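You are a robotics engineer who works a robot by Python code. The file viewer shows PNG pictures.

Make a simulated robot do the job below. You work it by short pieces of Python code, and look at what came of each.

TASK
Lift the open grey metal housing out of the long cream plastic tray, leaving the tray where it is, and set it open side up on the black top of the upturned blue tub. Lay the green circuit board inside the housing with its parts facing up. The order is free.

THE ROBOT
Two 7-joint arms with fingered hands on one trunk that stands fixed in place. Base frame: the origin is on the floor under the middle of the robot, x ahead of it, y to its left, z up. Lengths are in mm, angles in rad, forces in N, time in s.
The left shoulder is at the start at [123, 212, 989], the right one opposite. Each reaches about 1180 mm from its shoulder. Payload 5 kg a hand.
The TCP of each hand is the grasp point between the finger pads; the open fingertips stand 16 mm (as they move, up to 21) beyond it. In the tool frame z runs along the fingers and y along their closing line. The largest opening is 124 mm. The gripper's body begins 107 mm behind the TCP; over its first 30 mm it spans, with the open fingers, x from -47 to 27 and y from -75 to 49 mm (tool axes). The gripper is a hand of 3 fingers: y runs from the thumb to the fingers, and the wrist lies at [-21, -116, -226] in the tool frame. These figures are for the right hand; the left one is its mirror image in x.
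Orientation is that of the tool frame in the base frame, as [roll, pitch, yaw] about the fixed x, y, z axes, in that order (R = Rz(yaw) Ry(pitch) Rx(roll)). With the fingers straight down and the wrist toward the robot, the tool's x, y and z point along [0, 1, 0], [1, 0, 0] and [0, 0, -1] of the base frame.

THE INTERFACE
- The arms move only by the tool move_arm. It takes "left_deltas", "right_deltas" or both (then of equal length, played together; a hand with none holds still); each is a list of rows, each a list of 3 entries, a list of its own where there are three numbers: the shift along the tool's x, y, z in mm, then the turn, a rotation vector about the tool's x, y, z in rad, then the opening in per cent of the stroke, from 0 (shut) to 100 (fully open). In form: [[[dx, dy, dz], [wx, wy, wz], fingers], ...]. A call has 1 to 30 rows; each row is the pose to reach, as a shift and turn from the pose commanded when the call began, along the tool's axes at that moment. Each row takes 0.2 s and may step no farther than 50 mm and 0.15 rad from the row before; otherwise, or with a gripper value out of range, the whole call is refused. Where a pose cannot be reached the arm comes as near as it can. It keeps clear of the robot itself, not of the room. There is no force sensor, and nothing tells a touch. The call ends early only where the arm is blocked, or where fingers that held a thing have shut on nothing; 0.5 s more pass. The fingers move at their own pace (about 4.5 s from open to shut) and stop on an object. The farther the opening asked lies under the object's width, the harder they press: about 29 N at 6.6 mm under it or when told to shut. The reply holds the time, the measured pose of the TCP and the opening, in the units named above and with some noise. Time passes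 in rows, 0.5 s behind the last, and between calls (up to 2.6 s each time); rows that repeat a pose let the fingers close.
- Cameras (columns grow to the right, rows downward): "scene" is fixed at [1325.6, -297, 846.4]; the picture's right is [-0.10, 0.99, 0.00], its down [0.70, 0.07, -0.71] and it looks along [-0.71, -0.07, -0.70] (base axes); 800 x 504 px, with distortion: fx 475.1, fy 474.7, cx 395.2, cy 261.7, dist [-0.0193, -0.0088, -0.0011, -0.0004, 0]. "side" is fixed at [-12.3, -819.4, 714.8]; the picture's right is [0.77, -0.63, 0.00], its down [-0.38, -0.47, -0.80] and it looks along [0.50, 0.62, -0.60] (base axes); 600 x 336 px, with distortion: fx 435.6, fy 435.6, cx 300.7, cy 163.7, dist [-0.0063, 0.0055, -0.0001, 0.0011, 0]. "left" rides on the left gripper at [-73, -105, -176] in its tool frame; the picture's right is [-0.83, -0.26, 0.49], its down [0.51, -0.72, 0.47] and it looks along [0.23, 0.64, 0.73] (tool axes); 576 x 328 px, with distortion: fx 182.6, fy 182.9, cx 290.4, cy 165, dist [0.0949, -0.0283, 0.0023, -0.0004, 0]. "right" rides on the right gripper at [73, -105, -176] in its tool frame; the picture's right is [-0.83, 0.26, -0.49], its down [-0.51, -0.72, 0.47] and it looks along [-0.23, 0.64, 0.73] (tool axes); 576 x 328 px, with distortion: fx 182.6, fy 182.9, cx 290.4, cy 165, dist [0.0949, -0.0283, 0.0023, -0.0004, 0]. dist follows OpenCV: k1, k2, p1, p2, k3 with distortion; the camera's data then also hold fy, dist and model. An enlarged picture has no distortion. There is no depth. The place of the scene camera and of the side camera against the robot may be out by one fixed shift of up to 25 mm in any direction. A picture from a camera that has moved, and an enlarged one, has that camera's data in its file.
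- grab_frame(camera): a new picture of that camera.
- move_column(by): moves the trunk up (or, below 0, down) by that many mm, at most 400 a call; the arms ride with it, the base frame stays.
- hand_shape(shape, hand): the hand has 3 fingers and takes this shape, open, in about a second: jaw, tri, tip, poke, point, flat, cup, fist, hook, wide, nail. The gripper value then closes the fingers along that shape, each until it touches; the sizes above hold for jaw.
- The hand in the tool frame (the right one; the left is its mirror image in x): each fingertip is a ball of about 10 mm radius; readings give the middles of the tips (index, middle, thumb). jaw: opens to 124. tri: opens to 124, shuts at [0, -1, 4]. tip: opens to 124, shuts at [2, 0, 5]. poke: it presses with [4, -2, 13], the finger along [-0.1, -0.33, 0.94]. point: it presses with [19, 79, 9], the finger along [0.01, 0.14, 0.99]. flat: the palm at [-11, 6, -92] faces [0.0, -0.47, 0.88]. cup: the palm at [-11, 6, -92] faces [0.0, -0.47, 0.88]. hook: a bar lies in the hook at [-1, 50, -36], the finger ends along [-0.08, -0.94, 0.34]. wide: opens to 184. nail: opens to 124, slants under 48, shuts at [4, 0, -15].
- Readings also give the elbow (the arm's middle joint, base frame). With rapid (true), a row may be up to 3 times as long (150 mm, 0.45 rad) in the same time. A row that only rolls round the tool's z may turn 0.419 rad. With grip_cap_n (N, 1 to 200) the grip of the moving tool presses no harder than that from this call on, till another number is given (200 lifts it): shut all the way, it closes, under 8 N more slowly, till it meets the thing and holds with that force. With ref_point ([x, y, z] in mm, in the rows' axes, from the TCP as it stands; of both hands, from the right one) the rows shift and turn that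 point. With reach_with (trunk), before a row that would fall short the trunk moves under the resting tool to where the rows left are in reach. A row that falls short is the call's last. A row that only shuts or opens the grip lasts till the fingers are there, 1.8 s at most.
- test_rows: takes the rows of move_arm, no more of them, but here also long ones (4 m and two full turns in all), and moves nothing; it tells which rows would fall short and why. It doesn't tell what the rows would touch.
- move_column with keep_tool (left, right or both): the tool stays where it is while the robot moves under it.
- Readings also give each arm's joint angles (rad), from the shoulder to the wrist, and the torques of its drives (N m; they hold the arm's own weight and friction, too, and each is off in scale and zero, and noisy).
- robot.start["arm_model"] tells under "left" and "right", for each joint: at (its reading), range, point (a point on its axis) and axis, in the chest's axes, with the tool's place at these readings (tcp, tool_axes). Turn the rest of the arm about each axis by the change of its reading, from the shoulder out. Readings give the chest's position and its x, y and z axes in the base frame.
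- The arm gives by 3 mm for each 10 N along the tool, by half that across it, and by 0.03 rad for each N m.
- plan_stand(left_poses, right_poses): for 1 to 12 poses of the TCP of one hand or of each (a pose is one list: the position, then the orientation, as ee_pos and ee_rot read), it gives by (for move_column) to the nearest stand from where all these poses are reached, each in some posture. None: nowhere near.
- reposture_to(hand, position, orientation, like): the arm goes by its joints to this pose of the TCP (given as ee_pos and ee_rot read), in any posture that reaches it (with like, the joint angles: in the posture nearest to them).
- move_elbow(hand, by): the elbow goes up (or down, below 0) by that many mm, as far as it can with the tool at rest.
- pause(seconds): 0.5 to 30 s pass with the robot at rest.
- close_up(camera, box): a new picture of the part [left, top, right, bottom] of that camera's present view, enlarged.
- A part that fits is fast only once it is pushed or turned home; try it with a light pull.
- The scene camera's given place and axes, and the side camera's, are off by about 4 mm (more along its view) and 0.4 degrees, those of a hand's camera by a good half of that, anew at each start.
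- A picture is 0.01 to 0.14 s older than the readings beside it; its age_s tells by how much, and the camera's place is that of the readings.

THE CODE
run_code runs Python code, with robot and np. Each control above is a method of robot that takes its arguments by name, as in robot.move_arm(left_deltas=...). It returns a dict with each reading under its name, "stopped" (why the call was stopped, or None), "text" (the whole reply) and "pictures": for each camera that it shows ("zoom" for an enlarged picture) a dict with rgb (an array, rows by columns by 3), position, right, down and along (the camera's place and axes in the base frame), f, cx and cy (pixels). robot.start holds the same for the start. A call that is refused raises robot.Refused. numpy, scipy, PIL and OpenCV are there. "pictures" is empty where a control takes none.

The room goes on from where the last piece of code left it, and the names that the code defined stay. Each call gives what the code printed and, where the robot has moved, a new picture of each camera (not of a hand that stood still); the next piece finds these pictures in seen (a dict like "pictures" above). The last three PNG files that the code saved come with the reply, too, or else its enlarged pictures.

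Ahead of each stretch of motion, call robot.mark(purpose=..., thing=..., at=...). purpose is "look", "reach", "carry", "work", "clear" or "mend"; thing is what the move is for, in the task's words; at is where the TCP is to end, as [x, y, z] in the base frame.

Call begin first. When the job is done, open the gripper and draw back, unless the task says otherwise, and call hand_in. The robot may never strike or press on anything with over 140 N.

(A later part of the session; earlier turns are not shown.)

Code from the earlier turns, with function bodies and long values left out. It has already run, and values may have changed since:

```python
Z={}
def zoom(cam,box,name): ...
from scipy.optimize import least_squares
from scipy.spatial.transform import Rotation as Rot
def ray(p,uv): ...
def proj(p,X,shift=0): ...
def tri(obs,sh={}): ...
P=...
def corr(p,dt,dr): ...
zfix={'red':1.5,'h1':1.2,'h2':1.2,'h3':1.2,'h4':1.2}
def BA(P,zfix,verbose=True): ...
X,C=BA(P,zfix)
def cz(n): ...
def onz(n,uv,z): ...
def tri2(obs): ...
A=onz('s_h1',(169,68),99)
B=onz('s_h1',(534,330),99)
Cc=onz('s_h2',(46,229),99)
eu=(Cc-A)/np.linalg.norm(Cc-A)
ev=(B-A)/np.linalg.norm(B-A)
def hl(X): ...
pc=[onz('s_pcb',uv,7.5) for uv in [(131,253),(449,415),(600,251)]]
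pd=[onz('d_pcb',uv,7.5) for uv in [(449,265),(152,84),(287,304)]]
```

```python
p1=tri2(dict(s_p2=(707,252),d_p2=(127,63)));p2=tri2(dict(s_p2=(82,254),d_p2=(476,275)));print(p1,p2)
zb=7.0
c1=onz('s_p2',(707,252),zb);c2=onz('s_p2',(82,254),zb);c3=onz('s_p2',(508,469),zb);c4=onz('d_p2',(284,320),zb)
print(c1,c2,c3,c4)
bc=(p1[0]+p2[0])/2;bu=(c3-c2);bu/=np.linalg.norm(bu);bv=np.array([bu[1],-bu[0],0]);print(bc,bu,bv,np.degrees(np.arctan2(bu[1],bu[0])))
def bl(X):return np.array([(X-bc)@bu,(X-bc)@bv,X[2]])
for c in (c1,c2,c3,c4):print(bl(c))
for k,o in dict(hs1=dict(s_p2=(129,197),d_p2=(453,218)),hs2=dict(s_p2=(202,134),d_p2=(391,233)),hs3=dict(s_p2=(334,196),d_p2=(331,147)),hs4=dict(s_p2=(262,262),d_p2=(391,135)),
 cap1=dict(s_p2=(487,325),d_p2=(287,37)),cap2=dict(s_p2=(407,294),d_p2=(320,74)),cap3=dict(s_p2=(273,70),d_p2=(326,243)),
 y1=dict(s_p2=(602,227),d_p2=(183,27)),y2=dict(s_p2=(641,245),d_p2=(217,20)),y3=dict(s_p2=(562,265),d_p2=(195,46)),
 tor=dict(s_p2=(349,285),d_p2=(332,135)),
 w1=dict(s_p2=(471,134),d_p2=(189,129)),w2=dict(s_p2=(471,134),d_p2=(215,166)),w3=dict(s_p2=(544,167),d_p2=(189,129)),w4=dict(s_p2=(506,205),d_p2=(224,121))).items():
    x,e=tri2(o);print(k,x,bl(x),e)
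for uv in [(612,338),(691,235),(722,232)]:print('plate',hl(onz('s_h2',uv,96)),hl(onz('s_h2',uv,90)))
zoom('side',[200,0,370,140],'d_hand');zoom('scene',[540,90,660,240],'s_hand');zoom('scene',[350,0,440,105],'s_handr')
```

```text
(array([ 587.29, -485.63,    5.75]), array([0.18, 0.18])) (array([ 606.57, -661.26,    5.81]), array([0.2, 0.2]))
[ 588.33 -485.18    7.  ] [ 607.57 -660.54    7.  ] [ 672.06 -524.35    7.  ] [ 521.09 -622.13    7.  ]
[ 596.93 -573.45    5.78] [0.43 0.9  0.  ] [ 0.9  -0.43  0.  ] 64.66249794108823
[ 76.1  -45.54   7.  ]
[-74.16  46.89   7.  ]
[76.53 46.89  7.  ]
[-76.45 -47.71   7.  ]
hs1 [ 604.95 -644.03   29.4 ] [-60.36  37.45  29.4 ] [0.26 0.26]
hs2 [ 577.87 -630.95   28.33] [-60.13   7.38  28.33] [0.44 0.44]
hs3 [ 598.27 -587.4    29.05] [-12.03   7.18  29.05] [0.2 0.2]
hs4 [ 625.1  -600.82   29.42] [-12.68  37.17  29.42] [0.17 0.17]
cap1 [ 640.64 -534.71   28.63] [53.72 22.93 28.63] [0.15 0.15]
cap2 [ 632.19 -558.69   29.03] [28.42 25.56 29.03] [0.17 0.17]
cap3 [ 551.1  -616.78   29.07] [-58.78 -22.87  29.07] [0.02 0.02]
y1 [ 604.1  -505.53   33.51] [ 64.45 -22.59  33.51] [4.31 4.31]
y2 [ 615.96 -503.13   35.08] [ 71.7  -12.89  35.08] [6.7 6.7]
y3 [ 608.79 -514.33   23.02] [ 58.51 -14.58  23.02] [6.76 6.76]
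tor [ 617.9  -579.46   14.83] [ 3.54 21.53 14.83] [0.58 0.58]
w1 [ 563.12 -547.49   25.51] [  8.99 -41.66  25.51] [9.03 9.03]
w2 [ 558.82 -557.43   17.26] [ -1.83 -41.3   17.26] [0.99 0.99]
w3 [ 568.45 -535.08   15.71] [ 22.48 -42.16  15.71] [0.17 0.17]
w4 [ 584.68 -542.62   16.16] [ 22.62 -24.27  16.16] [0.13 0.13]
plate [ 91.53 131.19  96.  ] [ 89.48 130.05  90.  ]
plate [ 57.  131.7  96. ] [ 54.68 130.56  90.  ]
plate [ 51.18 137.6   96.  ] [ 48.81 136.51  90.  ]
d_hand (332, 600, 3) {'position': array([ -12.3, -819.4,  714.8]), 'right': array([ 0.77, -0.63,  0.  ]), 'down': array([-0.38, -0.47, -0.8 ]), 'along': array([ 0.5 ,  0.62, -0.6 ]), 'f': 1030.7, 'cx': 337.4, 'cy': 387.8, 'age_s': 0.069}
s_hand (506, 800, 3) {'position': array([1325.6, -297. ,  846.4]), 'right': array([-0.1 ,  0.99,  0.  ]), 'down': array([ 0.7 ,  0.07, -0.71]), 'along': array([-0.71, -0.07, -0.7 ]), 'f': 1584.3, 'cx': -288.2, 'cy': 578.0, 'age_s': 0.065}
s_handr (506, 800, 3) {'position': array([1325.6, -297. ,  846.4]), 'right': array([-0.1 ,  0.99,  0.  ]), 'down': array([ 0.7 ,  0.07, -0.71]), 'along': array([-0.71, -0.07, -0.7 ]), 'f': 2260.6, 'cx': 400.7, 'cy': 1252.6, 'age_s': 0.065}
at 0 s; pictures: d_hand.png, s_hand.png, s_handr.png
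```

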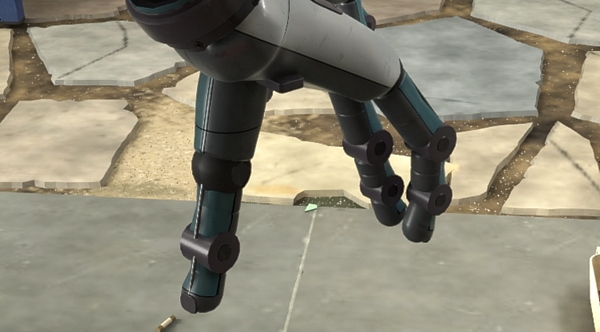

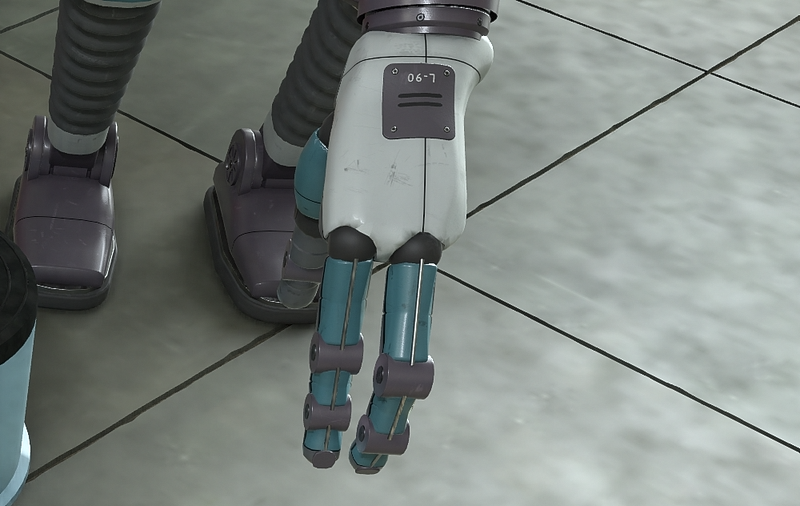

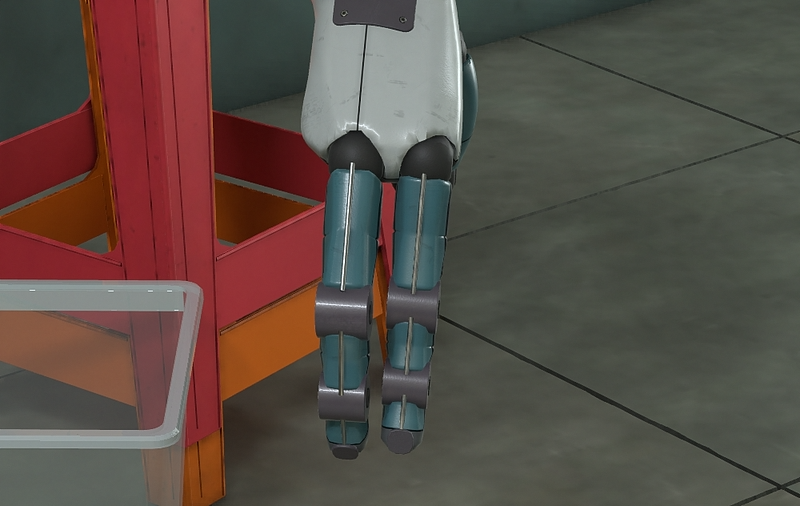

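```python
def zline(n,uv,xy):
    o,d=ray(cz(n),uv);t=((np.array(xy[:2])-o[:2])@d[:2])/(d[:2]@d[:2]);return o+t*d
print('A bottom',zline('d_h1',(222,291),A),'C bottom',zline('d_h1',(549,269),Cc),'brk bottom',zline('d_h1',(5,156),[921.95,-184.41]),'B bot',zline('d_h1',(126,151),B))
def Ryaw(psi,tx=0,ty=0):
    psi=np.radians(psi)
    R=np.array([[-np.sin(psi),np.cos(psi),0],[np.cos(psi),np.sin(psi),0],[0,0,-1]]).T
    return R@Rot.from_rotvec([np.radians(tx),0,0]).as_matrix()@Rot.from_rotvec([0,np.radians(ty),0]).as_matrix()
def pose(p,R):return [float(a) for a in p]+[float(a) for a in Rot.from_matrix(R).as_euler('xyz')]
hc=A+eu*80+ev*65;print(hc)
psiH=np.degrees(np.arctan2(ev[1],ev[0]));print(psiH)
ps={'grasp':pose([hc[0],hc[1],80],Ryaw(psiH)),'lift':pose([hc[0],hc[1],200],Ryaw(psiH)),'tub':pose([316,-271,186],Ryaw(90)),'tubup':pose([316,-271,280],Ryaw(90)),
'pcb':pose([601,-615,33],Ryaw(154.7)),'pcbup':pose([601,-615,200],Ryaw(154.7))}
for k,p in ps.items():print(k,robot.plan_stand(right_poses=[p])['text'])
print(robot.plan_stand(right_poses=list(ps.values())))
# tub outline
pts=[onz('s_tub',uv,163) for uv in [(206,150),(400,46),(587,150),(300,62),(500,65)]]+[onz('r_tub',uv,163) for uv in [(137,185),(305,36),(435,140),(270,288),(190,78),(390,240)]]
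pts=np.array(pts);s=least_squares(lambda x:np.linalg.norm(pts[:,:2]-x[:2],axis=1)-x[2],[316,-271,120]);print(s.x,s.fun)
```

```text
A bottom [ 901.07 -332.7    58.27] C bottom [1038.28 -422.81   59.47] brk bottom [ 921.85 -184.26   56.93] B bot [ 970.33 -224.07   59.98]
[1002.95 -321.11   99.  ]
56.944653213809836
grasp by: None
lift by: None
tub by: 0.0
tubup by: 0.0
pcb by: None
pcbup by: -100.0
{'stopped': None, 'text': 'by: None', 'by': None, 'pictures': {}}
[ 317.04 -272.41  118.44] [ 1.31 -1.39 -0.96 -6.29  0.63  1.44 -0.74 -0.81  3.08  0.66  3.08]
at 0 s; pictures: scene, side
```

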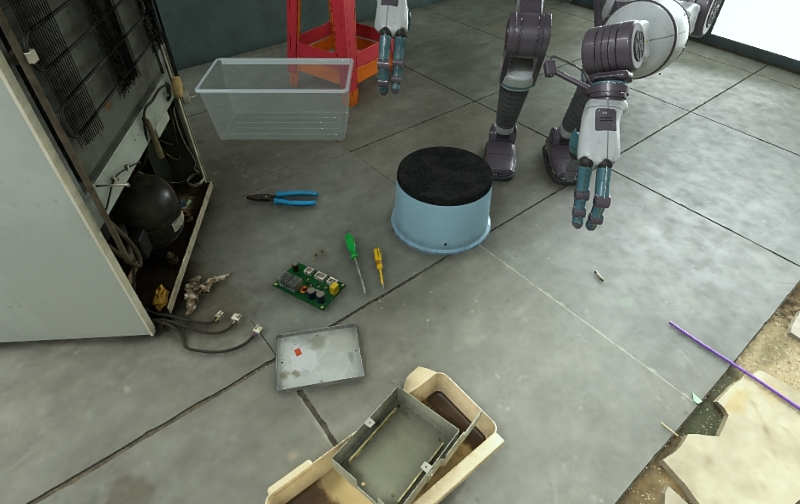

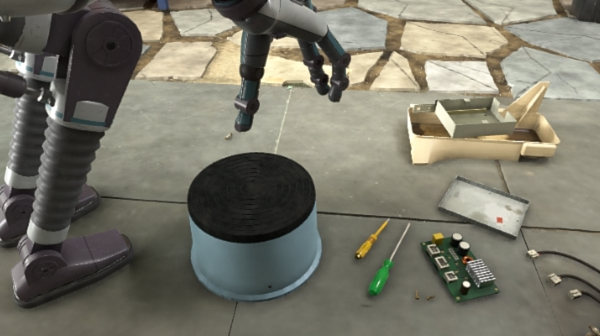

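```python
import time
t=time.time()
print('housing across width; ty = tilt about the closing line')
for psi in (psiH,psiH-180):
  for ty in (0,15,25,35,45,60):
    for s in (1,-1):
        R=Ryaw(psi,0,s*ty)
        if R[:,2]@eu<-1e-6 or (ty==0 and s<0):continue
        print(round(psi),s*ty,R[:,2],robot.plan_stand(right_poses=[pose([hc[0],hc[1],80],R)])['by'],robot.plan_stand(left_poses=[pose([hc[0],hc[1],80],R)])['by'])
print('along length')
for tx in (0,-10,-20,-30):
    R=Ryaw(psiH-90,tx);print(tx,R[:,2],robot.plan_stand(right_poses=[pose([hc[0],hc[1],75],R)])['by'],robot.plan_stand(right_poses=[pose(list((A+ev*64)[:2])+[85],R)])['by'])
print('pcb')
for psi in (-115.3,-25.3,64.7,154.7):
    print(psi,[(tx,ty,robot.plan_stand(right_poses=[pose([601,-615,33],Ryaw(psi,tx,ty))])['by']) for tx,ty in ((0,0),(10,0),(-10,0),(0,20),(0,-20))])
print(time.time()-t)
```

```text
housing across width; ty = tilt about the closing line
57 0 [ 0.  0. -1.] None None
57 -15 [ 0.22 -0.14 -0.97] None None
57 -25 [ 0.35 -0.23 -0.91] None None
57 -35 [ 0.48 -0.31 -0.82] None None
57 -45 [ 0.59 -0.39 -0.71] None None
57 -60 [ 0.73 -0.47 -0.5 ] None None
-123 0 [ 0.  0. -1.] None None
-123 15 [ 0.22 -0.14 -0.97] None None
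-123 25 [ 0.35 -0.23 -0.91] None None
-123 35 [ 0.48 -0.31 -0.82] None None
-123 45 [ 0.59 -0.39 -0.71] None None
-123 60 [ 0.73 -0.47 -0.5 ] None None
along length
0 [ 0.  0. -1.] None None
-10 [ 0.15 -0.09 -0.98] None -100.0
-20 [ 0.29 -0.19 -0.94] None -100.0
-30 [ 0.42 -0.27 -0.87] None None
pcb
-115.3 [(0, 0, -100.0), (10, 0, -100.0), (-10, 0, -100.0), (0, 20, -100.0), (0, -20, None)]
-25.3 [(0, 0, -100.0), (10, 0, -100.0), (-10, 0, -100.0), (0, 20, -100.0), (0, -20, -100.0)]
64.7 [(0, 0, None), (10, 0, None), (-10, 0, None), (0, 20, None), (0, -20, -100.0)]
154.7 [(0, 0, None), (10, 0, None), (-10, 0, None), (0, 20, None), (0, -20, None)]
5.986037015914917
at 0 s; pictures: scene, side
```

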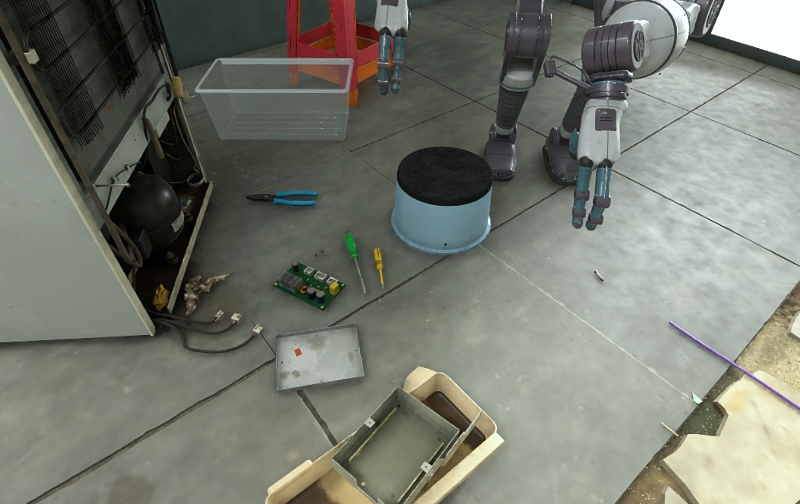

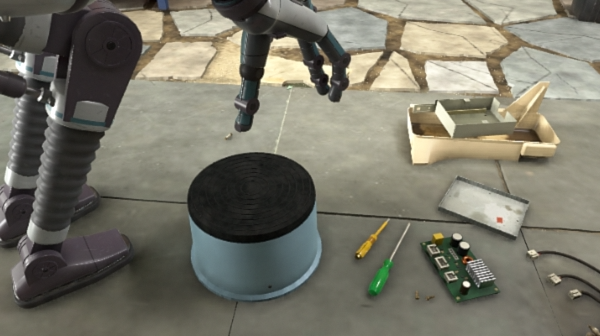

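```python
AM=robot.start['arm_model']
def fk(q,side='right',chest=None,pts=False):
    m=AM[side];R=np.eye(3);t=np.zeros(3);out=[];axs=[]
    for i in range(7):
        p=np.array(m['point'][i]);a=np.array(m['axis'][i]);a=a/np.linalg.norm(a)
        out.append(R@p+t);axs.append(R@a)
        Ri=Rot.from_rotvec(a*(q[i]-m['at'][i])).as_matrix()
        t=t+R@(p-Ri@p);R=R@Ri
    cp,cR=chest
    T=cR@(R@np.array(m['tcp'])+t)+cp;RT=cR@R@np.array(m['tool_axes']).T
    if pts:return T,RT,np.array(out)@cR.T+cp,np.array(axs)@cR.T
    return T,RT
def chest_of(r):return np.array(r['chest position']),np.array(r['chest axes']).T
S=robot.start;ch0=chest_of(S)
T,RT,pts,axs=fk(S['right_joint angles'],'right',ch0,True);print(T,RT,pts,axs,sep='\n')
print((pts-T)@RT, axs@RT)
# probe
for z in (30,80,200,400):
    R=Ryaw(0);row=[]
    for x in range(600,1250,25):
        row.append((x,robot.plan_stand(right_poses=[pose([x,-191,z],R)])['by']))
    print(z,[row[i] for i in range(len(row)) if i==0 or row[i][1]!=row[i-1][1]])
def rel(p0,R0,p,R,g):
    return [[float(a) for a in R0.T@(np.array(p)-p0)],[float(a) for a in Rot.from_matrix(R0.T@R).as_rotvec()],float(g)]
p0=np.array(S['right_ee_pos']);R0=Rot.from_euler('xyz',S['right_ee_rot']).as_matrix()
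print(robot.test_rows(right_deltas=[rel(p0,R0,[hc[0],hc[1],80],Ryaw(psiH,0,-35),100)])['text'])
print(robot.test_rows(right_deltas=[rel(p0,R0,[601,-615,33],Ryaw(154.7),100)])['text'])
```

```text
[ 313.71 -400.29  402.14]
[[-0.  1. -0.]
 [ 1.  0. -0.]
 [-0. -0. -1.]]
[[ 122.59 -127.7   989.17]
 [ 122.59 -211.4   989.17]
 [  12.36 -280.63  928.65]
 [-223.41 -453.05  760.94]
 [ -91.74 -456.61  698.32]
 [ 198.02 -421.55  627.73]
 [ 231.1  -421.58  583.8 ]]
[[ 0.   -1.    0.  ]
 [-0.48  0.    0.88]
 [-0.77 -0.48 -0.42]
 [ 0.23 -0.82  0.52]
 [ 0.96  0.12 -0.24]
 [ 0.15 -0.98  0.11]
 [ 0.6  -0.   -0.8 ]]
[[ 272.18 -191.27 -587.18]
 [ 188.48 -191.32 -587.1 ]
 [ 119.38 -301.56 -526.45]
 [ -52.73 -537.35 -358.44]
 [ -56.32 -405.65 -295.9 ]
 [ -21.39 -115.83 -225.5 ]
 [ -21.4   -82.72 -181.59]] [[-1.   -0.    0.  ]
 [-0.   -0.48 -0.88]
 [-0.48 -0.77  0.42]
 [-0.82  0.23 -0.52]
 [ 0.12  0.97  0.23]
 [-0.98  0.15 -0.11]
 [-0.    0.6   0.8 ]]
30 [(600, -100.0), (900, None)]
80 [(600, -100.0), (950, None)]
200 [(600, 0.0), (750, -100.0), (1025, None)]
400 [(600, 0.0), (900, -100.0), (1125, None)]
right hand would fall short: row 1 (row 1: the arm is stretched; short by 107.0 mm and 0.157 rad; the last pose is in reach with the trunk moved by -150.0 mm; with reach_with the robot looks for a place from which the rows are in reach)
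right fingertips at the last pose, as now bent (base frame): [[1037.0, -259.0, 72.0], [1055.0, -269.0, 86.0], [964.0, -382.0, 79.0]]
right hand would fall short: row 1 (row 1: the arm is stretched; short by 116.0 mm and 0.611 rad; the last pose is in reach with the trunk moved by -150.0 mm; with reach_with the robot looks for a place from which the rows are in reach)
right fingertips at the last pose, as now bent (base frame): [[532.0, -593.0, 29.0], [542.0, -570.0, 28.0], [665.0, -646.0, 31.0]]
at 0 s; pictures: scene, side
```

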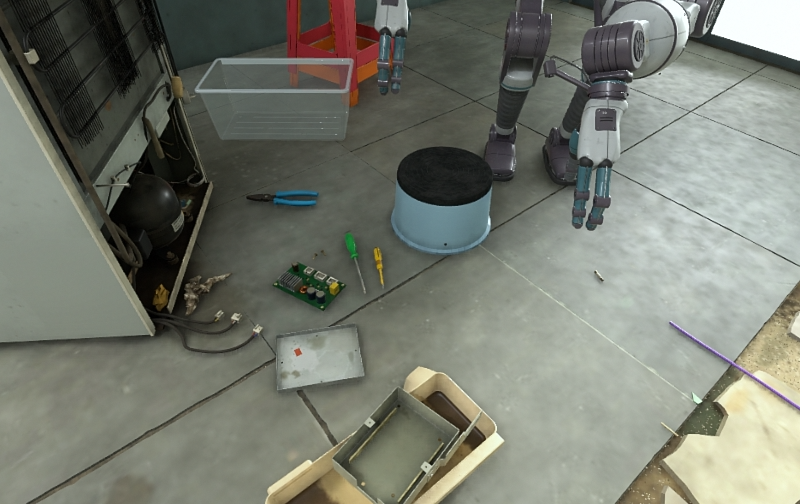

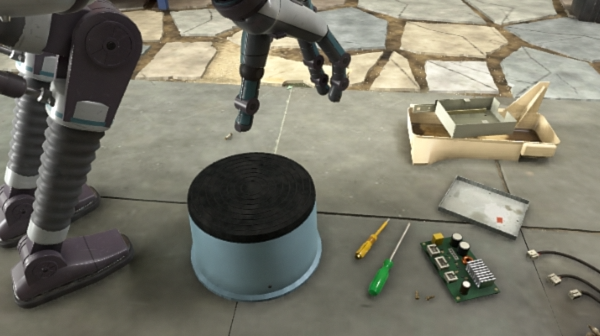

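```python
for ty in (0,-10,-20,-30):
    for z in (80,150):print(ty,z,robot.test_rows(right_deltas=[rel(p0,R0,[hc[0],hc[1],z],Ryaw(psiH,0,ty),100)])['text'].split('\n')[0])
def bound(z,by,lo,hi):
    for i in range(7):
        m=(lo+hi)/2;b=robot.plan_stand(right_poses=[pose([m,-191,z],Ryaw(0))])['by']
        if b is not None and b>=by:lo=m
        else:hi=m
    return lo
for by in (0,-100):
    W=np.array([(bound(z,by,300,1300)-116,z+226) for z in (80,150,250,400,550)]);print(W)
    s=least_squares(lambda x:np.linalg.norm(W-x[:2],axis=1)-x[2],[120,980,900]);print(by,s.x,s.fun)
```

```text
0 80 right hand would fall short: row 1 (row 1: the arm is stretched; short by 173.0 mm and 0.227 rad; no clear posture reaches the last pose from here; with reach_with the robot looks for a place from which the rows are in reach)
0 150 right hand would fall short: row 1 (row 1: the arm is stretched; short by 132.0 mm and 0.192 rad; no clear posture reaches the last pose from here; with reach_with the robot looks for a place from which the rows are in reach)
-10 80 right hand would fall short: row 1 (row 1: the arm is stretched; short by 151.0 mm and 0.209 rad; no clear posture reaches the last pose from here; with reach_with the robot looks for a place from which the rows are in reach)
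-10 150 right hand would fall short: row 1 (row 1: the arm is stretched; short by 107.0 mm and 0.157 rad; the last pose is in reach with the trunk moved by -150.0 mm; with reach_with the robot looks for a place from which the rows are in reach)
-20 80 right hand would fall short: row 1 (row 1: the arm is stretched; short by 127.0 mm and 0.192 rad; the last pose is in reach with the trunk moved by -150.0 mm; with reach_with the robot looks for a place from which the rows are in reach)
-20 150 right hand would fall short: row 1 (row 1: the arm is stretched; short by 81.0 mm and 0.122 rad; the last pose is in reach with the trunk moved by -100.0 mm; with reach_with the robot looks for a place from which the rows are in reach)
-30 80 right hand would fall short: row 1 (row 1: the arm is stretched; short by 113.0 mm and 0.157 rad; the last pose is in reach with the trunk moved by -150.0 mm; with reach_with the robot looks for a place from which the rows are in reach)
-30 150 right hand would fall short: row 1 (row 1: the arm is stretched; short by 63.0 mm and 0.087 rad; the last pose is in reach with the trunk moved by -150.0 mm; with reach_with the robot looks for a place from which the rows are in reach)
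[[418.38 306.  ]
 [543.38 376.  ]
 [660.56 476.  ]
 [769.94 626.  ]
 [832.44 776.  ]]
0 [123.28 983.59 738.95] [ 0.11 -0.27  0.19 -0.   -0.03]
[[ 816.81  306.  ]
 [ 871.5   376.  ]
 [ 926.19  476.  ]
 [ 988.69  626.  ]
 [1019.94  776.  ]]
-100 [ 95.53 895.73 932.29] [-0.61  1.66 -1.61  0.71 -0.16]
at 0 s; pictures: scene, side
```

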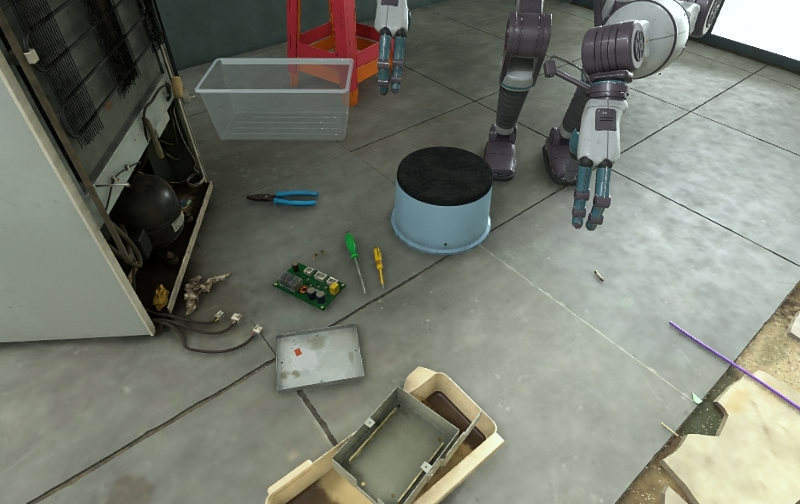

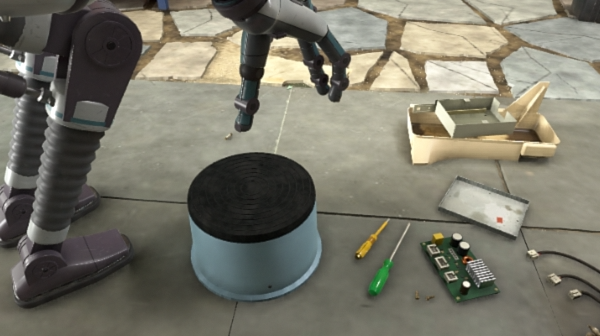

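```python
def toolpt(obs,side):
    p=np.array(S[side+'_ee_pos']);R=Rot.from_euler('xyz',S[side+'_ee_rot']).as_matrix()
    x,e=tri2(obs);return R.T@(x-p),e
def onplane(n,uv,side,xt):
    p=np.array(S[side+'_ee_pos']);R=Rot.from_euler('xyz',S[side+'_ee_rot']).as_matrix()
    o,d=ray(cz(n),uv);o=R.T@(o-p);d=R.T@d;return o+d*(xt-o[0])/d[0]
for k,uv in dict(tip=(202,292),ip=(210,248),mcp=(221,170),base=(234,90)).items():print('thumb',k,[onplane('d_hand',uv,'right',xt) for xt in (0,8)])
print('idx tip',toolpt(dict(d_hand=(418,229),s_hand=(322,450)),'left'))
print('idx dip',toolpt(dict(d_hand=(428,199),s_hand=(328,412)),'left'))
print('idx pip',toolpt(dict(d_hand=(433,142),s_hand=(337,353)),'left'))
print('mid tip',toolpt(dict(d_hand=(390,211),s_hand=(368,456)),'left'))
print('mid dip',toolpt(dict(d_hand=(381,188),s_hand=(384,435)),'left'))
print('mid pip',toolpt(dict(d_hand=(368,146),s_hand=(404,375)),'left'))
print('thumb ip',toolpt(dict(d_hand=(210,248),r_0=(281,261)),'right'),'tip',toolpt(dict(d_hand=(202,292),r_0=(266,282)),'right'),'mcp',toolpt(dict(d_hand=(221,170),r_0=(312,229)),'right'))
sh=np.array([123,-212,809.]);w=np.array([-21,-116,-226.])
for ty in (0,-10,-15,-20,-25,-30):print(ty,np.linalg.norm(np.array([hc[0],hc[1],80])+Ryaw(psiH,0,ty)@w-sh))
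print('pcb',np.linalg.norm(np.array([601,-615,33])+Ryaw(154.7)@w-sh),np.linalg.norm(np.array([636,-546,33])+Ryaw(154.7)@w-sh))
```

```text
thumb tip [array([  0.  , -77.26,   2.18]), array([  8.  , -72.55,   7.92])]
thumb ip [array([  0.  , -69.82, -22.36]), array([  8.  , -64.98, -17.09])]
thumb mcp [array([  0.  , -59.27, -64.12]), array([  8.  , -54.23, -59.65])]
thumb base [array([   0.  ,  -48.22, -103.64]), array([  8.  , -42.96, -99.93])]
idx tip (array([-45.  ,  44.65,  86.16]), array([72.35, 72.35]))
idx dip (array([-50.43,  53.77,  52.7 ]), array([71.06, 71.06]))
idx pip (array([-52.16,  65.4 ,   0.11]), array([61.33, 61.33]))
mid tip (array([-11.93,  43.09,  84.43]), array([64.12, 64.12]))
mid dip (array([-3.15, 43.05, 65.35]), array([58.42, 58.42]))
mid pip (array([ 3.69, 37.47, 23.94]), array([51.1, 51.1]))
thumb ip (array([  2.45, -66.83, -20.99]), array([1.42, 1.42])) tip (array([ -0.45, -78.37,   1.87]), array([0.77, 0.77])) mcp (array([  5.51, -52.33, -62.57]), array([3.65, 3.65]))
0 998.2283952773843
-10 965.9616603494684
-15 951.5146359370981
-20 938.4159171711858
-25 926.8243244788937
-30 916.8867632398632
pcb 916.9419417019998 910.1443717160882
at 0 s; pictures: none, as the robot has not moved
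```

```python
for k,o in dict(mtip=dict(d_hand=(418,229),s_handr=(346,441)),mdip=dict(d_hand=(428,199),s_handr=(343,403)),mpip=dict(d_hand=(433,142),s_handr=(342,313)),itip=dict(d_hand=(390,211),s_handr=(403,432)),idip=dict(d_hand=(381,188),s_handr=(406,385)),ipip=dict(d_hand=(368,146),s_handr=(412,301))).items():print(k,toolpt(o,'right'))
robot.mark(purpose='reach',thing='grey metal housing',at=[1003,-321,80])
r=robot.hand_shape(shape='wide',hand='right');print(r['text'])
r=robot.move_column(by=-180);print(r['text'])
```

```text
mtip (array([-15.05,  69.03,   8.29]), array([0.37, 0.37]))
mdip (array([-15.89,  74.59, -10.85]), array([0.25, 0.25]))
mpip (array([-16.65,  74.01, -48.53]), array([1.4, 1.4]))
itip (array([ 9.28, 66.86,  4.58]), array([0.5, 0.5]))
idip (array([  9.79,  59.35, -13.22]), array([0.48, 0.48]))
ipip (array([ 10.38,  47.92, -44.26]), array([1.49, 1.49]))
time: 0.9
left_ee_pos: [600.2, -31.4, 309.7]
left_ee_rot: [3.141, 0.0, 1.571]
left_opening: 123.4
left_shape: jaw
left_fingertips: [[-9.0, 70.8, 3.7], [16.2, 70.7, 4.3], [-0.4, -72.2, 2.0]]
left_joint angles: [0.653, 0.108, -0.602, 1.822, -0.332, -1.183, 0.667]
left_joint torques: [15.33, -6.46, 1.76, 19.77, -0.77, 1.16, 0.13]
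left_elbow: [118.8, 243.0, 511.7]
right_ee_pos: [315.2, -399.6, 402.3]
right_ee_rot: [3.142, 0.001, 1.571]
right_opening: 182.1
right_shape: wide
right_fingertips: [[9.5, 99.8, -17.8], [-15.9, 98.9, -15.5], [0.3, -102.9, -18.9]]
right_joint angles: [-0.353, 0.503, 0.358, 2.344, 0.456, -0.695, 0.183]
right_joint torques: [-12.77, 8.02, 7.67, 14.39, 0.02, 1.29, 0.11]
right_elbow: [-224.9, -450.5, 762.4]
trunk travel left (down, up): [-182.0, 382.0]
chest position: [107.5, 0.3, 1002.3]
chest axes: [[0.7545, 0.0, -0.6563], [0.0, 1.0, 0.0], [0.6563, 0.0, 0.7545]]
time: 3.6
left_ee_pos: [600.2, -32.4, 129.8]
left_ee_rot: [3.14, -0.002, 1.571]
left_opening: 123.4
left_shape: jaw
left_fingertips: [[-9.0, 70.8, 3.7], [16.2, 70.7, 4.3], [-0.4, -72.2, 2.0]]
left_joint angles: [0.756, 0.222, -0.735, 1.888, -0.349, -1.222, 0.824]
left_joint torques: [12.77, -4.84, 3.11, 19.1, -0.97, 1.09, 0.16]
left_elbow: [163.5, 294.9, 342.0]
right_ee_pos: [314.2, -399.3, 222.4]
right_ee_rot: [3.142, 0.001, 1.571]
right_opening: 184.2
right_shape: wide
right_fingertips: [[8.6, 100.9, -18.4], [-16.0, 102.0, -18.2], [0.5, -102.7, -20.6]]
right_joint angles: [-0.37, 0.497, 0.361, 2.349, 0.415, -0.572, 0.213]
right_joint torques: [-15.14, 5.8, 6.93, 13.83, -0.01, 1.32, 0.06]
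right_elbow: [-200.0, -453.0, 633.0]
trunk travel left (down, up): [-2.0, 562.0]
chest position: [157.1, 0.3, 828.6]
chest axes: [[0.6747, 0.0, -0.7381], [0.0, 1.0, 0.0], [0.7381, 0.0, 0.6747]]
at 4 s; pictures: scene, right, left, side
```

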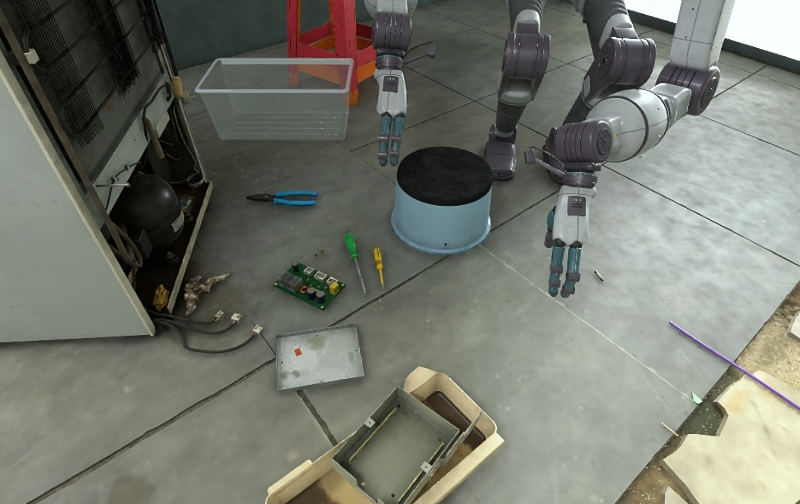

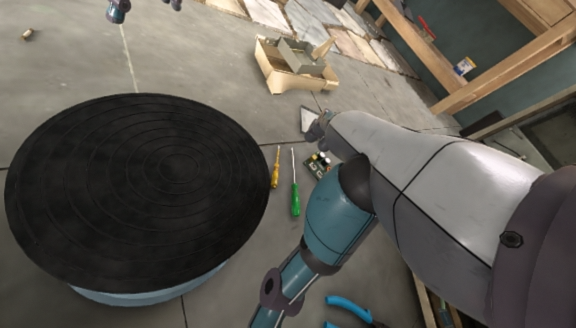

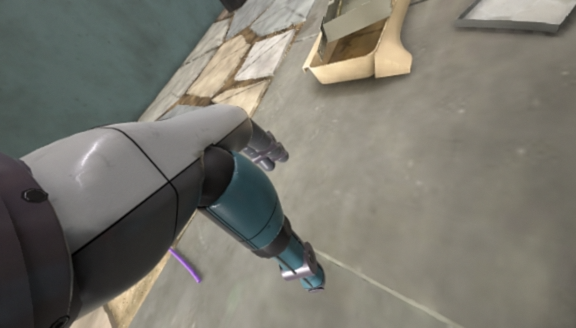

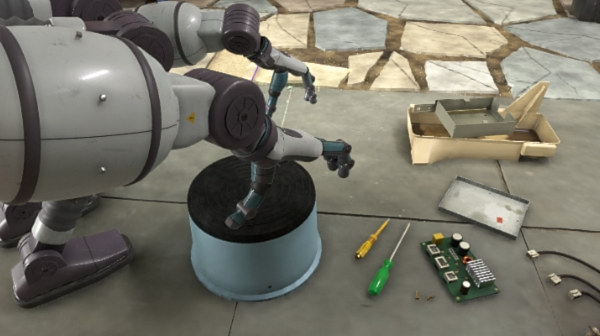

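```python
from scipy.interpolate import PchipInterpolator
last=r
def cur(r):return np.array(r['right_ee_pos']),Rot.from_euler('xyz',r['right_ee_rot']).as_matrix()
cmd=[np.array([314.6,-399.5,222.3]),Ryaw(0)]
# waypoints: [x,y,z,psi,tx,ty,grip]
def path(W,vmax=42,wmax=0.125,ramp=2.5):
    W=np.array(W,float)
    def cost(a,b):return max(np.linalg.norm(a[:3]-b[:3])/vmax,Rot.from_matrix(Ryaw(*a[3:6]).T@Ryaw(*b[3:6])).magnitude()/wmax,1e-4)
    s=np.r_[0,np.cumsum([cost(W[i],W[i+1]) for i in range(len(W)-1)])]
    f=PchipInterpolator(s,W);ss=np.linspace(0,s[-1],300);Q=f(ss)
    L=np.r_[0,np.cumsum([cost(Q[i],Q[i+1]) for i in range(len(Q)-1)])]
    n=2
    while True:
        k=np.arange(n)+.5;v=np.minimum(1,np.minimum(k,n-k)/ramp)
        if v.sum()/v.max()>=L[-1]:break
        n+=1
    return f(np.interp(np.cumsum(v)/v.sum()*L[-1],L,ss))
def rows_of(Q):return [rel(cmd[0],cmd[1],q[:3],Ryaw(*q[3:6]),np.clip(q[6],0,100)) for q in Q]
def test(Q):
    t=robot.test_rows(right_deltas=rows_of(Q));print(len(Q),t['text']);return t
def show(r):
    print('stopped',r['stopped']);print('\n'.join(l for l in r['text'].split('\n') if not l.startswith('left')))
def go(Q,**kw):
    global last,qc
    r=robot.move_arm(right_deltas=rows_of(Q),**kw);last=r
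    qc=np.array(Q[-1],float);cmd[0]=qc[:3].copy();cmd[1]=Ryaw(*qc[3:6]);show(r);return r
qc=np.array([314.6,-399.5,222.3,0,0,0,100])
G=A+eu*83+ev*65.3;G[2]=82;TY=-22
Rg=Ryaw(psiH,0,TY);pre=G-Rg[:,2]*60
print(G,pre)
Q1=path([qc,[650,-375,215,28,0,-11,95],list(pre)+[psiH,0,TY,86]])
test(Q1)
for psi in (57,90,20):
    test([Q1[-1],list(G)+[psiH,0,TY,86],list(G+[0,0,60])+[psiH,0,TY,86],[800,-320,240,psiH,0,TY,86],[317,-272,250,psi,0,TY,86],[317,-272,186,psi,0,TY,86]])
test([[317,-272,260,57,0,TY,86],[600,-615,150,154.7,0,0,50],[601,-615,33,154.7,0,0,50]])
test([[317,-272,260,57,0,TY,86],[600,-615,150,-25.3,0,0,50],[601,-615,33,-25.3,0,0,50]])
```

```text
[1005.62 -322.5    82.  ] [ 986.78 -310.24  137.63]
19 every row is in reach
right fingertips at the last pose, as now bent (base frame): [[1029.0, -217.0, 152.0], [1049.0, -229.0, 161.0], [924.0, -393.0, 156.0]]
6 every row is in reach
right fingertips at the last pose, as now bent (base frame): [[359.0, -179.0, 200.0], [379.0, -191.0, 210.0], [254.0, -355.0, 205.0]]
6 every row is in reach
right fingertips at the last pose, as now bent (base frame): [[301.0, -171.0, 200.0], [324.0, -170.0, 210.0], [309.0, -375.0, 205.0]]
6 right hand would fall short: row 5 (row 5: joint 4 at its end (1 is at the shoulder); short by 38.0 mm and 0.052 rad; another posture of the arm reaches the last pose; with reach_with the robot looks for a place from which the rows are in reach)
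right fingertips at the last pose, as now bent (base frame): [[406.0, -223.0, 200.0], [415.0, -245.0, 210.0], [217.0, -301.0, 205.0]]
3 every row is in reach
right fingertips at the last pose, as now bent (base frame): [[506.0, -580.0, 52.0], [515.0, -557.0, 52.0], [694.0, -659.0, 53.0]]
3 every row is in reach
right fingertips at the last pose, as now bent (base frame): [[696.0, -650.0, 52.0], [686.0, -673.0, 52.0], [508.0, -571.0, 53.0]]
at 4 s; pictures: scene, side
```

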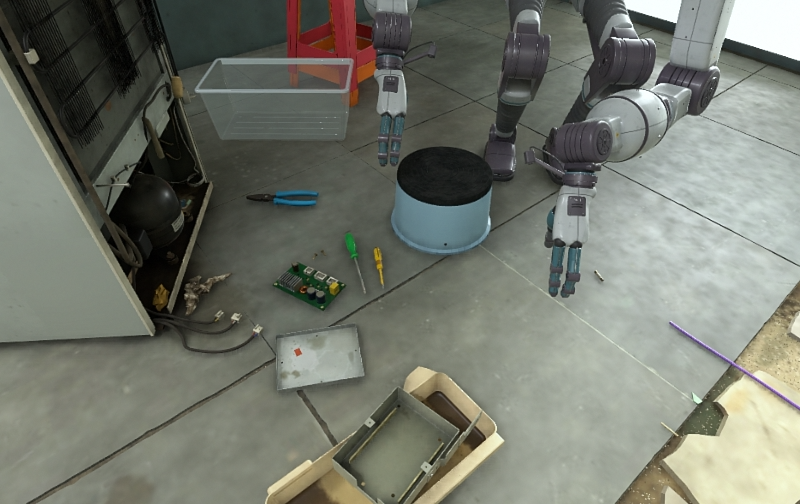

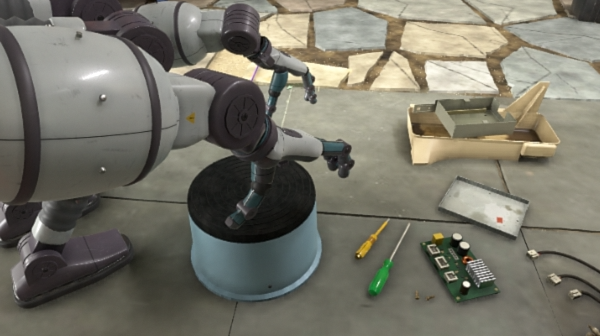

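```python
robot.mark(purpose='reach',thing='grey metal housing',at=[float(a) for a in G])
r=go(Q1)
zoom('right',[170,90,410,320],'r_pre');zoom('side',[385,30,565,165],'d_pre');zoom('scene',[270,330,530,504],'s_pre')
```

```text
stopped None
time: 7.9
right_ee_pos: [985.4, -309.6, 139.7]
right_ee_rot: [-3.141, 0.383, 2.566]
right_opening: 157.7
right_shape: wide
right_fingertips: [[7.8, 89.2, -6.6], [-14.8, 88.6, -6.9], [-0.3, -89.6, -8.0]]
right_joint angles: [1.452, 0.492, -0.648, 0.96, 1.126, -0.686, -1.173]
right_joint torques: [38.47, 10.53, 9.73, 12.44, 0.57, 1.06, 0.15]
right_elbow: [450.6, -418.4, 477.0]
right joints allow a turn about the tool's z of: [1.396, -0.873]
trunk travel left (down, up): [-2.0, 562.0]
chest position: [157.1, 0.3, 828.9]
chest axes: [[0.6746, 0.0002, -0.7382], [-0.0002, 1.0, 0.0001], [0.7382, 0.0001, 0.6746]]
r_pre (326, 576, 3) {'position': array([ 817.9, -322.8,  275.8]), 'right': array([ 0.64, -0.1 ,  0.77]), 'down': array([ 0.15, -0.96, -0.25]), 'along': array([ 0.76,  0.27, -0.59]), 'f': 270.1, 'cx': 288.3, 'cy': 109.3, 'age_s': 0.035}
d_pre (332, 600, 3) {'position': array([ -12.3, -819.4,  714.8]), 'right': array([ 0.77, -0.63,  0.  ]), 'down': array([-0.38, -0.47, -0.8 ]), 'along': array([ 0.5 ,  0.62, -0.6 ]), 'f': 1070.4, 'cx': -128.2, 'cy': 328.5, 'age_s': 0.108}
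s_pre (506, 800, 3) {'position': array([1325.6, -297. ,  846.4]), 'right': array([-0.1 ,  0.99,  0.  ]), 'down': array([ 0.7 ,  0.07, -0.71]), 'along': array([-0.71, -0.07, -0.7 ]), 'f': 1361.4, 'cx': 385.7, 'cy': -196.3, 'age_s': 0.104}
at 8 s; pictures: scene, right, side, r_pre.png, d_pre.png, s_pre.png
```

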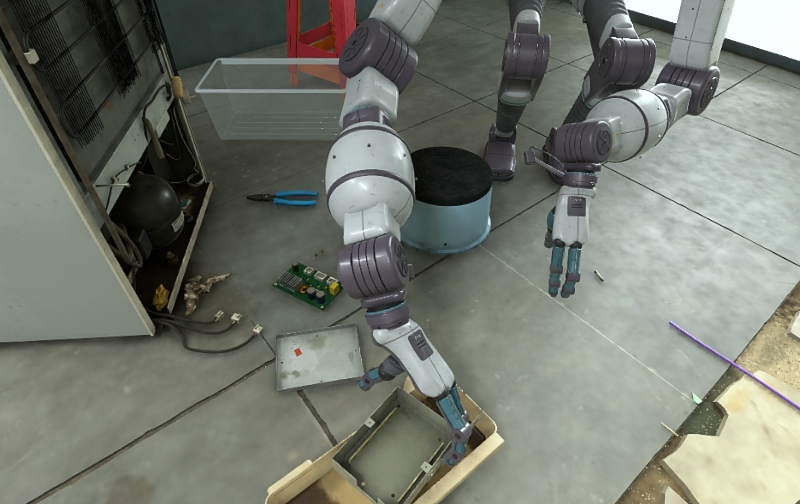

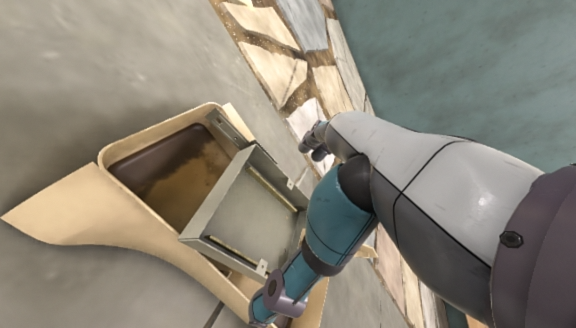

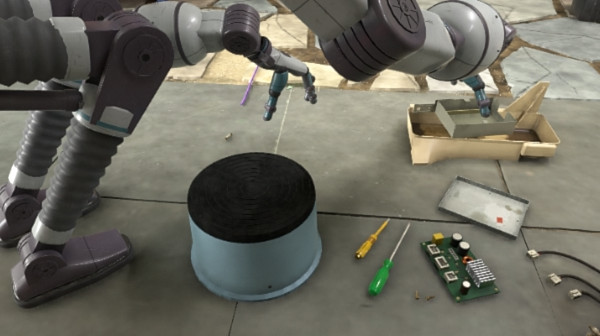

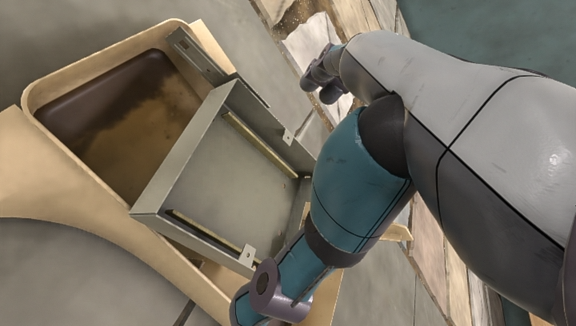

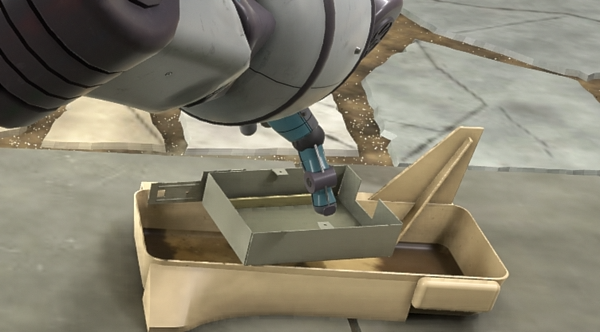

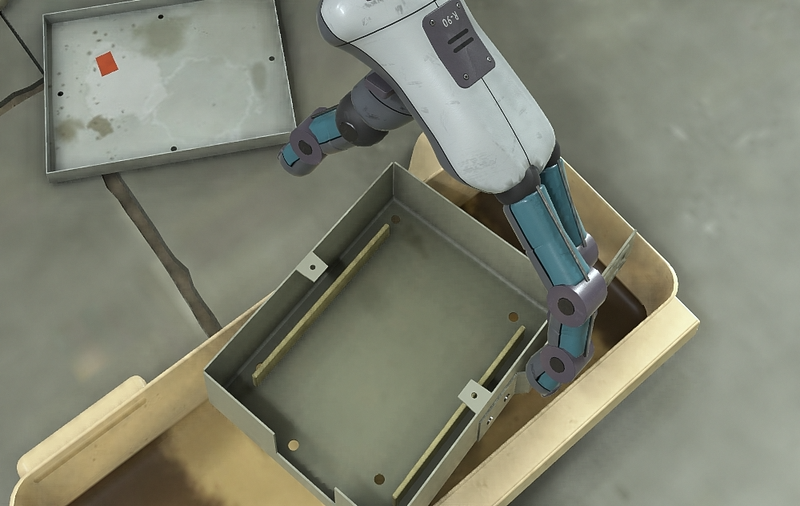

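```python
for k,uv in dict(A=(157,213),B=(238,77),tab1=(248,255),tab2=(288,136)).items():
    print(k,proj(cz('r_pre'),X[k]),proj(Z['r_pre'],X[k]),uv)
    o,d=ray(Z['r_pre'],uv);print('   ',hl(o+d*(99-o[2])/d[2]))
p,R=cur(last)
tips=np.array(last['right_fingertips'])@R.T+p
print([hl(t) for t in tips])
for n in('s_pre','d_pre'):print(n,proj(cz(n),tips))
print('thumb tip',R.T@(tri2(dict(s_pre=(296,159),d_pre=(325,204)))[0]-p),'ip',R.T@(tri2(dict(s_pre=(305,143),d_pre=(321,179)))[0]-p),'mcp',R.T@(tri2(dict(s_pre=(350,120),d_pre=(307,138)))[0]-p))
```

```text
A [[154.25 211.89]] [[155.   214.04]] (157, 213)
    [ 0.96  1.58 99.  ]
B [[236.11  77.54]] [[236.12  79.04]] (238, 77)
    [  0.48 131.76  99.  ]
tab1 [[245.91 254.05]] [[246.39 255.39]] (248, 255)
    [83.24  7.03 99.  ]
tab2 [[286.39 136.85]] [[286.4  137.94]] (288, 136)
    [ 82.55 124.89  99.  ]
[array([ 48.78, 154.04, 142.86]), array([ 69.63, 153.47, 151.58]), array([ 56.47, -24.75, 147.28])]
s_pre [[567.   349.99]
 [544.7  373.55]
 [298.26 161.35]]
d_pre [[249.68 124.9 ]
 [269.28 117.19]
 [326.52 201.55]]
thumb tip [  1.78 -91.95  -7.13] ip [ -3.55 -83.45 -29.65] mcp [ -4.98 -59.33 -64.86]
at 8 s; pictures: none, as the robot has not moved
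```

```python
G=A+eu*83.5+ev*66;G[2]=85
Q=path([qc,list(G)+[psiH,0,TY,84]],vmax=20,ramp=2)
Q=list(Q)+[list(G)+[psiH,0,TY,62]]
r=go(Q)
zoom('right',[170,90,410,320],'r_g');zoom('side',[400,60,550,160],'d_g');zoom('scene',[310,360,510,504],'s_g')
```

```text
stopped None
time: 10.7
right_ee_pos: [1006.8, -319.9, 85.3]
right_ee_rot: [-3.141, 0.383, 2.566]
right_opening: 130.2
right_shape: wide
right_fingertips: [[9.7, 75.3, 1.9], [-15.1, 69.3, 5.1], [0.3, -75.7, -1.5]]
right_joint angles: [1.531, 0.368, -0.595, 0.623, 1.286, -0.628, -1.499]
right_joint torques: [38.7, 11.03, 6.26, 11.07, 0.34, 0.85, 0.01]
right_elbow: [485.7, -364.2, 486.4]
right joints allow a turn about the tool's z of: [1.396, -0.349]
trunk travel left (down, up): [-2.0, 562.0]
chest position: [156.8, 0.4, 828.9]
chest axes: [[0.6749, -0.0001, -0.738], [0.0, 1.0, -0.0002], [0.738, 0.0001, 0.6749]]
r_g (326, 576, 3) {'position': array([ 836.3, -334. ,  220.5]), 'right': array([ 0.64, -0.1 ,  0.77]), 'down': array([ 0.15, -0.96, -0.25]), 'along': array([ 0.76,  0.27, -0.59]), 'f': 270.1, 'cx': 288.3, 'cy': 109.3, 'age_s': 0.027}
d_g (332, 600, 3) {'position': array([ -12.3, -819.4,  714.8]), 'right': array([ 0.77, -0.63,  0.  ]), 'down': array([-0.38, -0.47, -0.8 ]), 'along': array([ 0.5 ,  0.62, -0.6 ]), 'f': 1445.3, 'cx': -278.2, 'cy': 344.1, 'age_s': 0.101}
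s_g (506, 800, 3) {'position': array([1325.6, -297. ,  846.4]), 'right': array([-0.1 ,  0.99,  0.  ]), 'down': array([ 0.7 ,  0.07, -0.71]), 'along': array([-0.71, -0.07, -0.7 ]), 'f': 1643.0, 'cx': 347.9, 'cy': -340.8, 'age_s': 0.097}
at 11 s; pictures: scene, right, side, r_g.png, d_g.png, s_g.png
```

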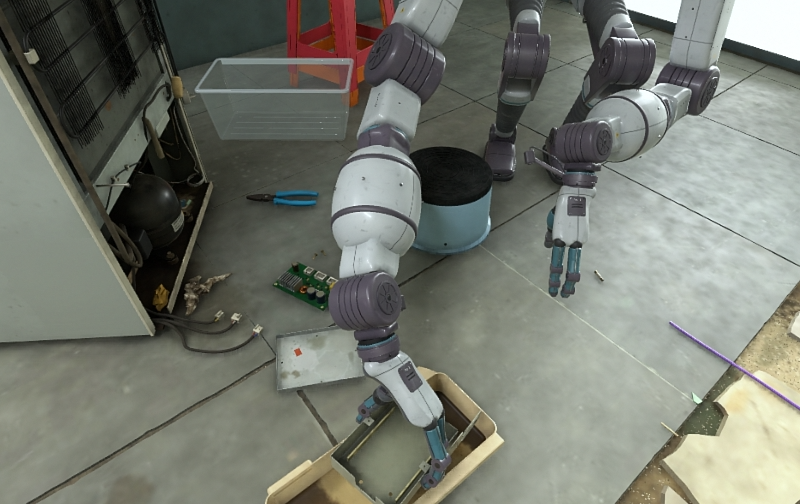

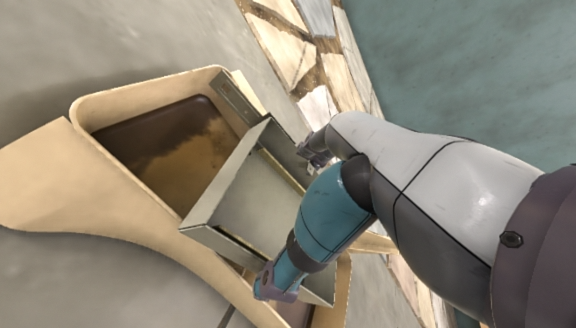

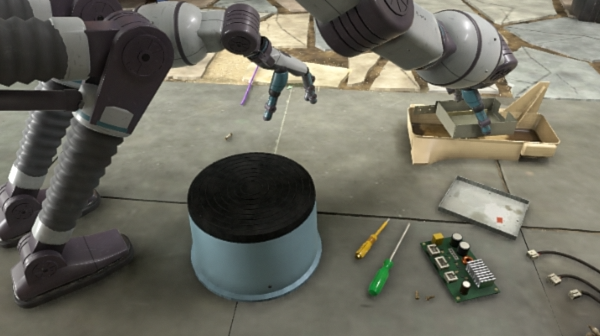

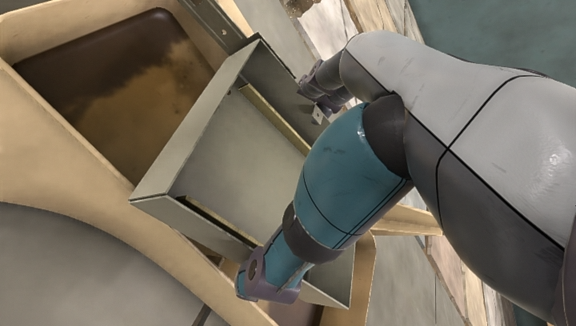

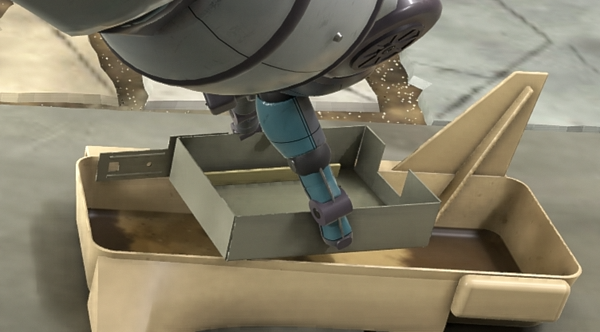

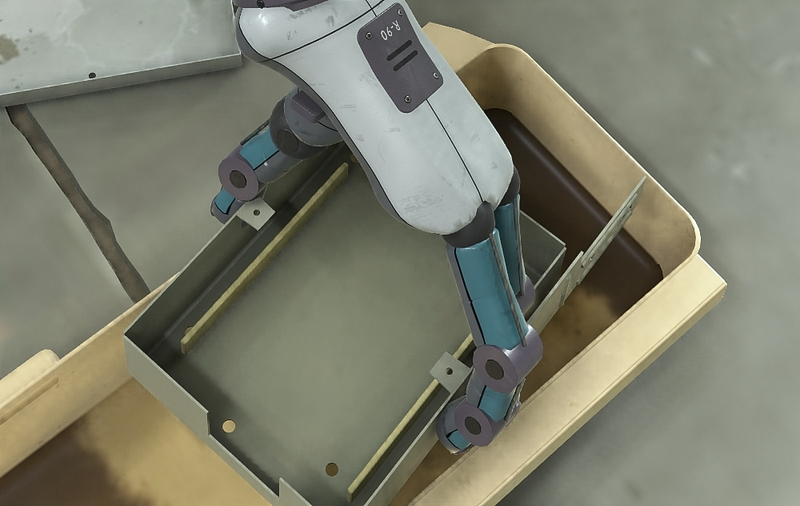

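```python
robot.mark(purpose='carry',thing='grey metal housing',at=[317,-272,190])
Q=path([qc,list(G+[-4,0,45])+[psiH,0,TY,62]],vmax=16,ramp=2)
r=go(Q)
zoom('right',[170,90,410,320],'r_l');zoom('side',[400,50,550,160],'d_l');zoom('scene',[310,360,510,504],'s_l')
```

```text
stopped None
time: 12.2
right_ee_pos: [1003.4, -322.0, 127.9]
right_ee_rot: [-3.141, 0.382, 2.564]
right_opening: 128.6
right_shape: wide
right_fingertips: [[9.2, 75.7, 2.0], [-15.2, 70.6, 5.2], [0.1, -74.6, 0.7]]
right_joint angles: [1.496, 0.449, -0.621, 0.827, 1.187, -0.679, -1.299]
right_joint torques: [43.15, 10.55, 9.54, 14.4, 0.9, 1.22, 0.17]
right_elbow: [465.3, -402.0, 484.6]
right joints allow a turn about the tool's z of: [2.793, -0.698]
trunk travel left (down, up): [-2.0, 562.0]
chest position: [157.4, 0.2, 828.8]
chest axes: [[0.6742, 0.0001, -0.7385], [0.0, 1.0, 0.0001], [0.7385, -0.0001, 0.6742]]
r_l (326, 576, 3) {'position': array([ 834.3, -336.1,  263.7]), 'right': array([ 0.63, -0.1 ,  0.77]), 'down': array([ 0.15, -0.96, -0.25]), 'along': array([ 0.76,  0.27, -0.59]), 'f': 270.1, 'cx': 288.3, 'cy': 109.3, 'age_s': 0.04}
d_l (332, 600, 3) {'position': array([ -12.3, -819.4,  714.8]), 'right': array([ 0.77, -0.63,  0.  ]), 'down': array([-0.38, -0.47, -0.8 ]), 'along': array([ 0.5 ,  0.62, -0.6 ]), 'f': 1313.9, 'cx': -225.7, 'cy': 343.0, 'age_s': 0.113}
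s_l (506, 800, 3) {'position': array([1325.6, -297. ,  846.4]), 'right': array([-0.1 ,  0.99,  0.  ]), 'down': array([ 0.7 ,  0.07, -0.71]), 'along': array([-0.71, -0.07, -0.7 ]), 'f': 1643.0, 'cx': 347.9, 'cy': -340.8, 'age_s': 0.109}
at 12 s; pictures: scene, right, side, r_l.png, d_l.png, s_l.png
```

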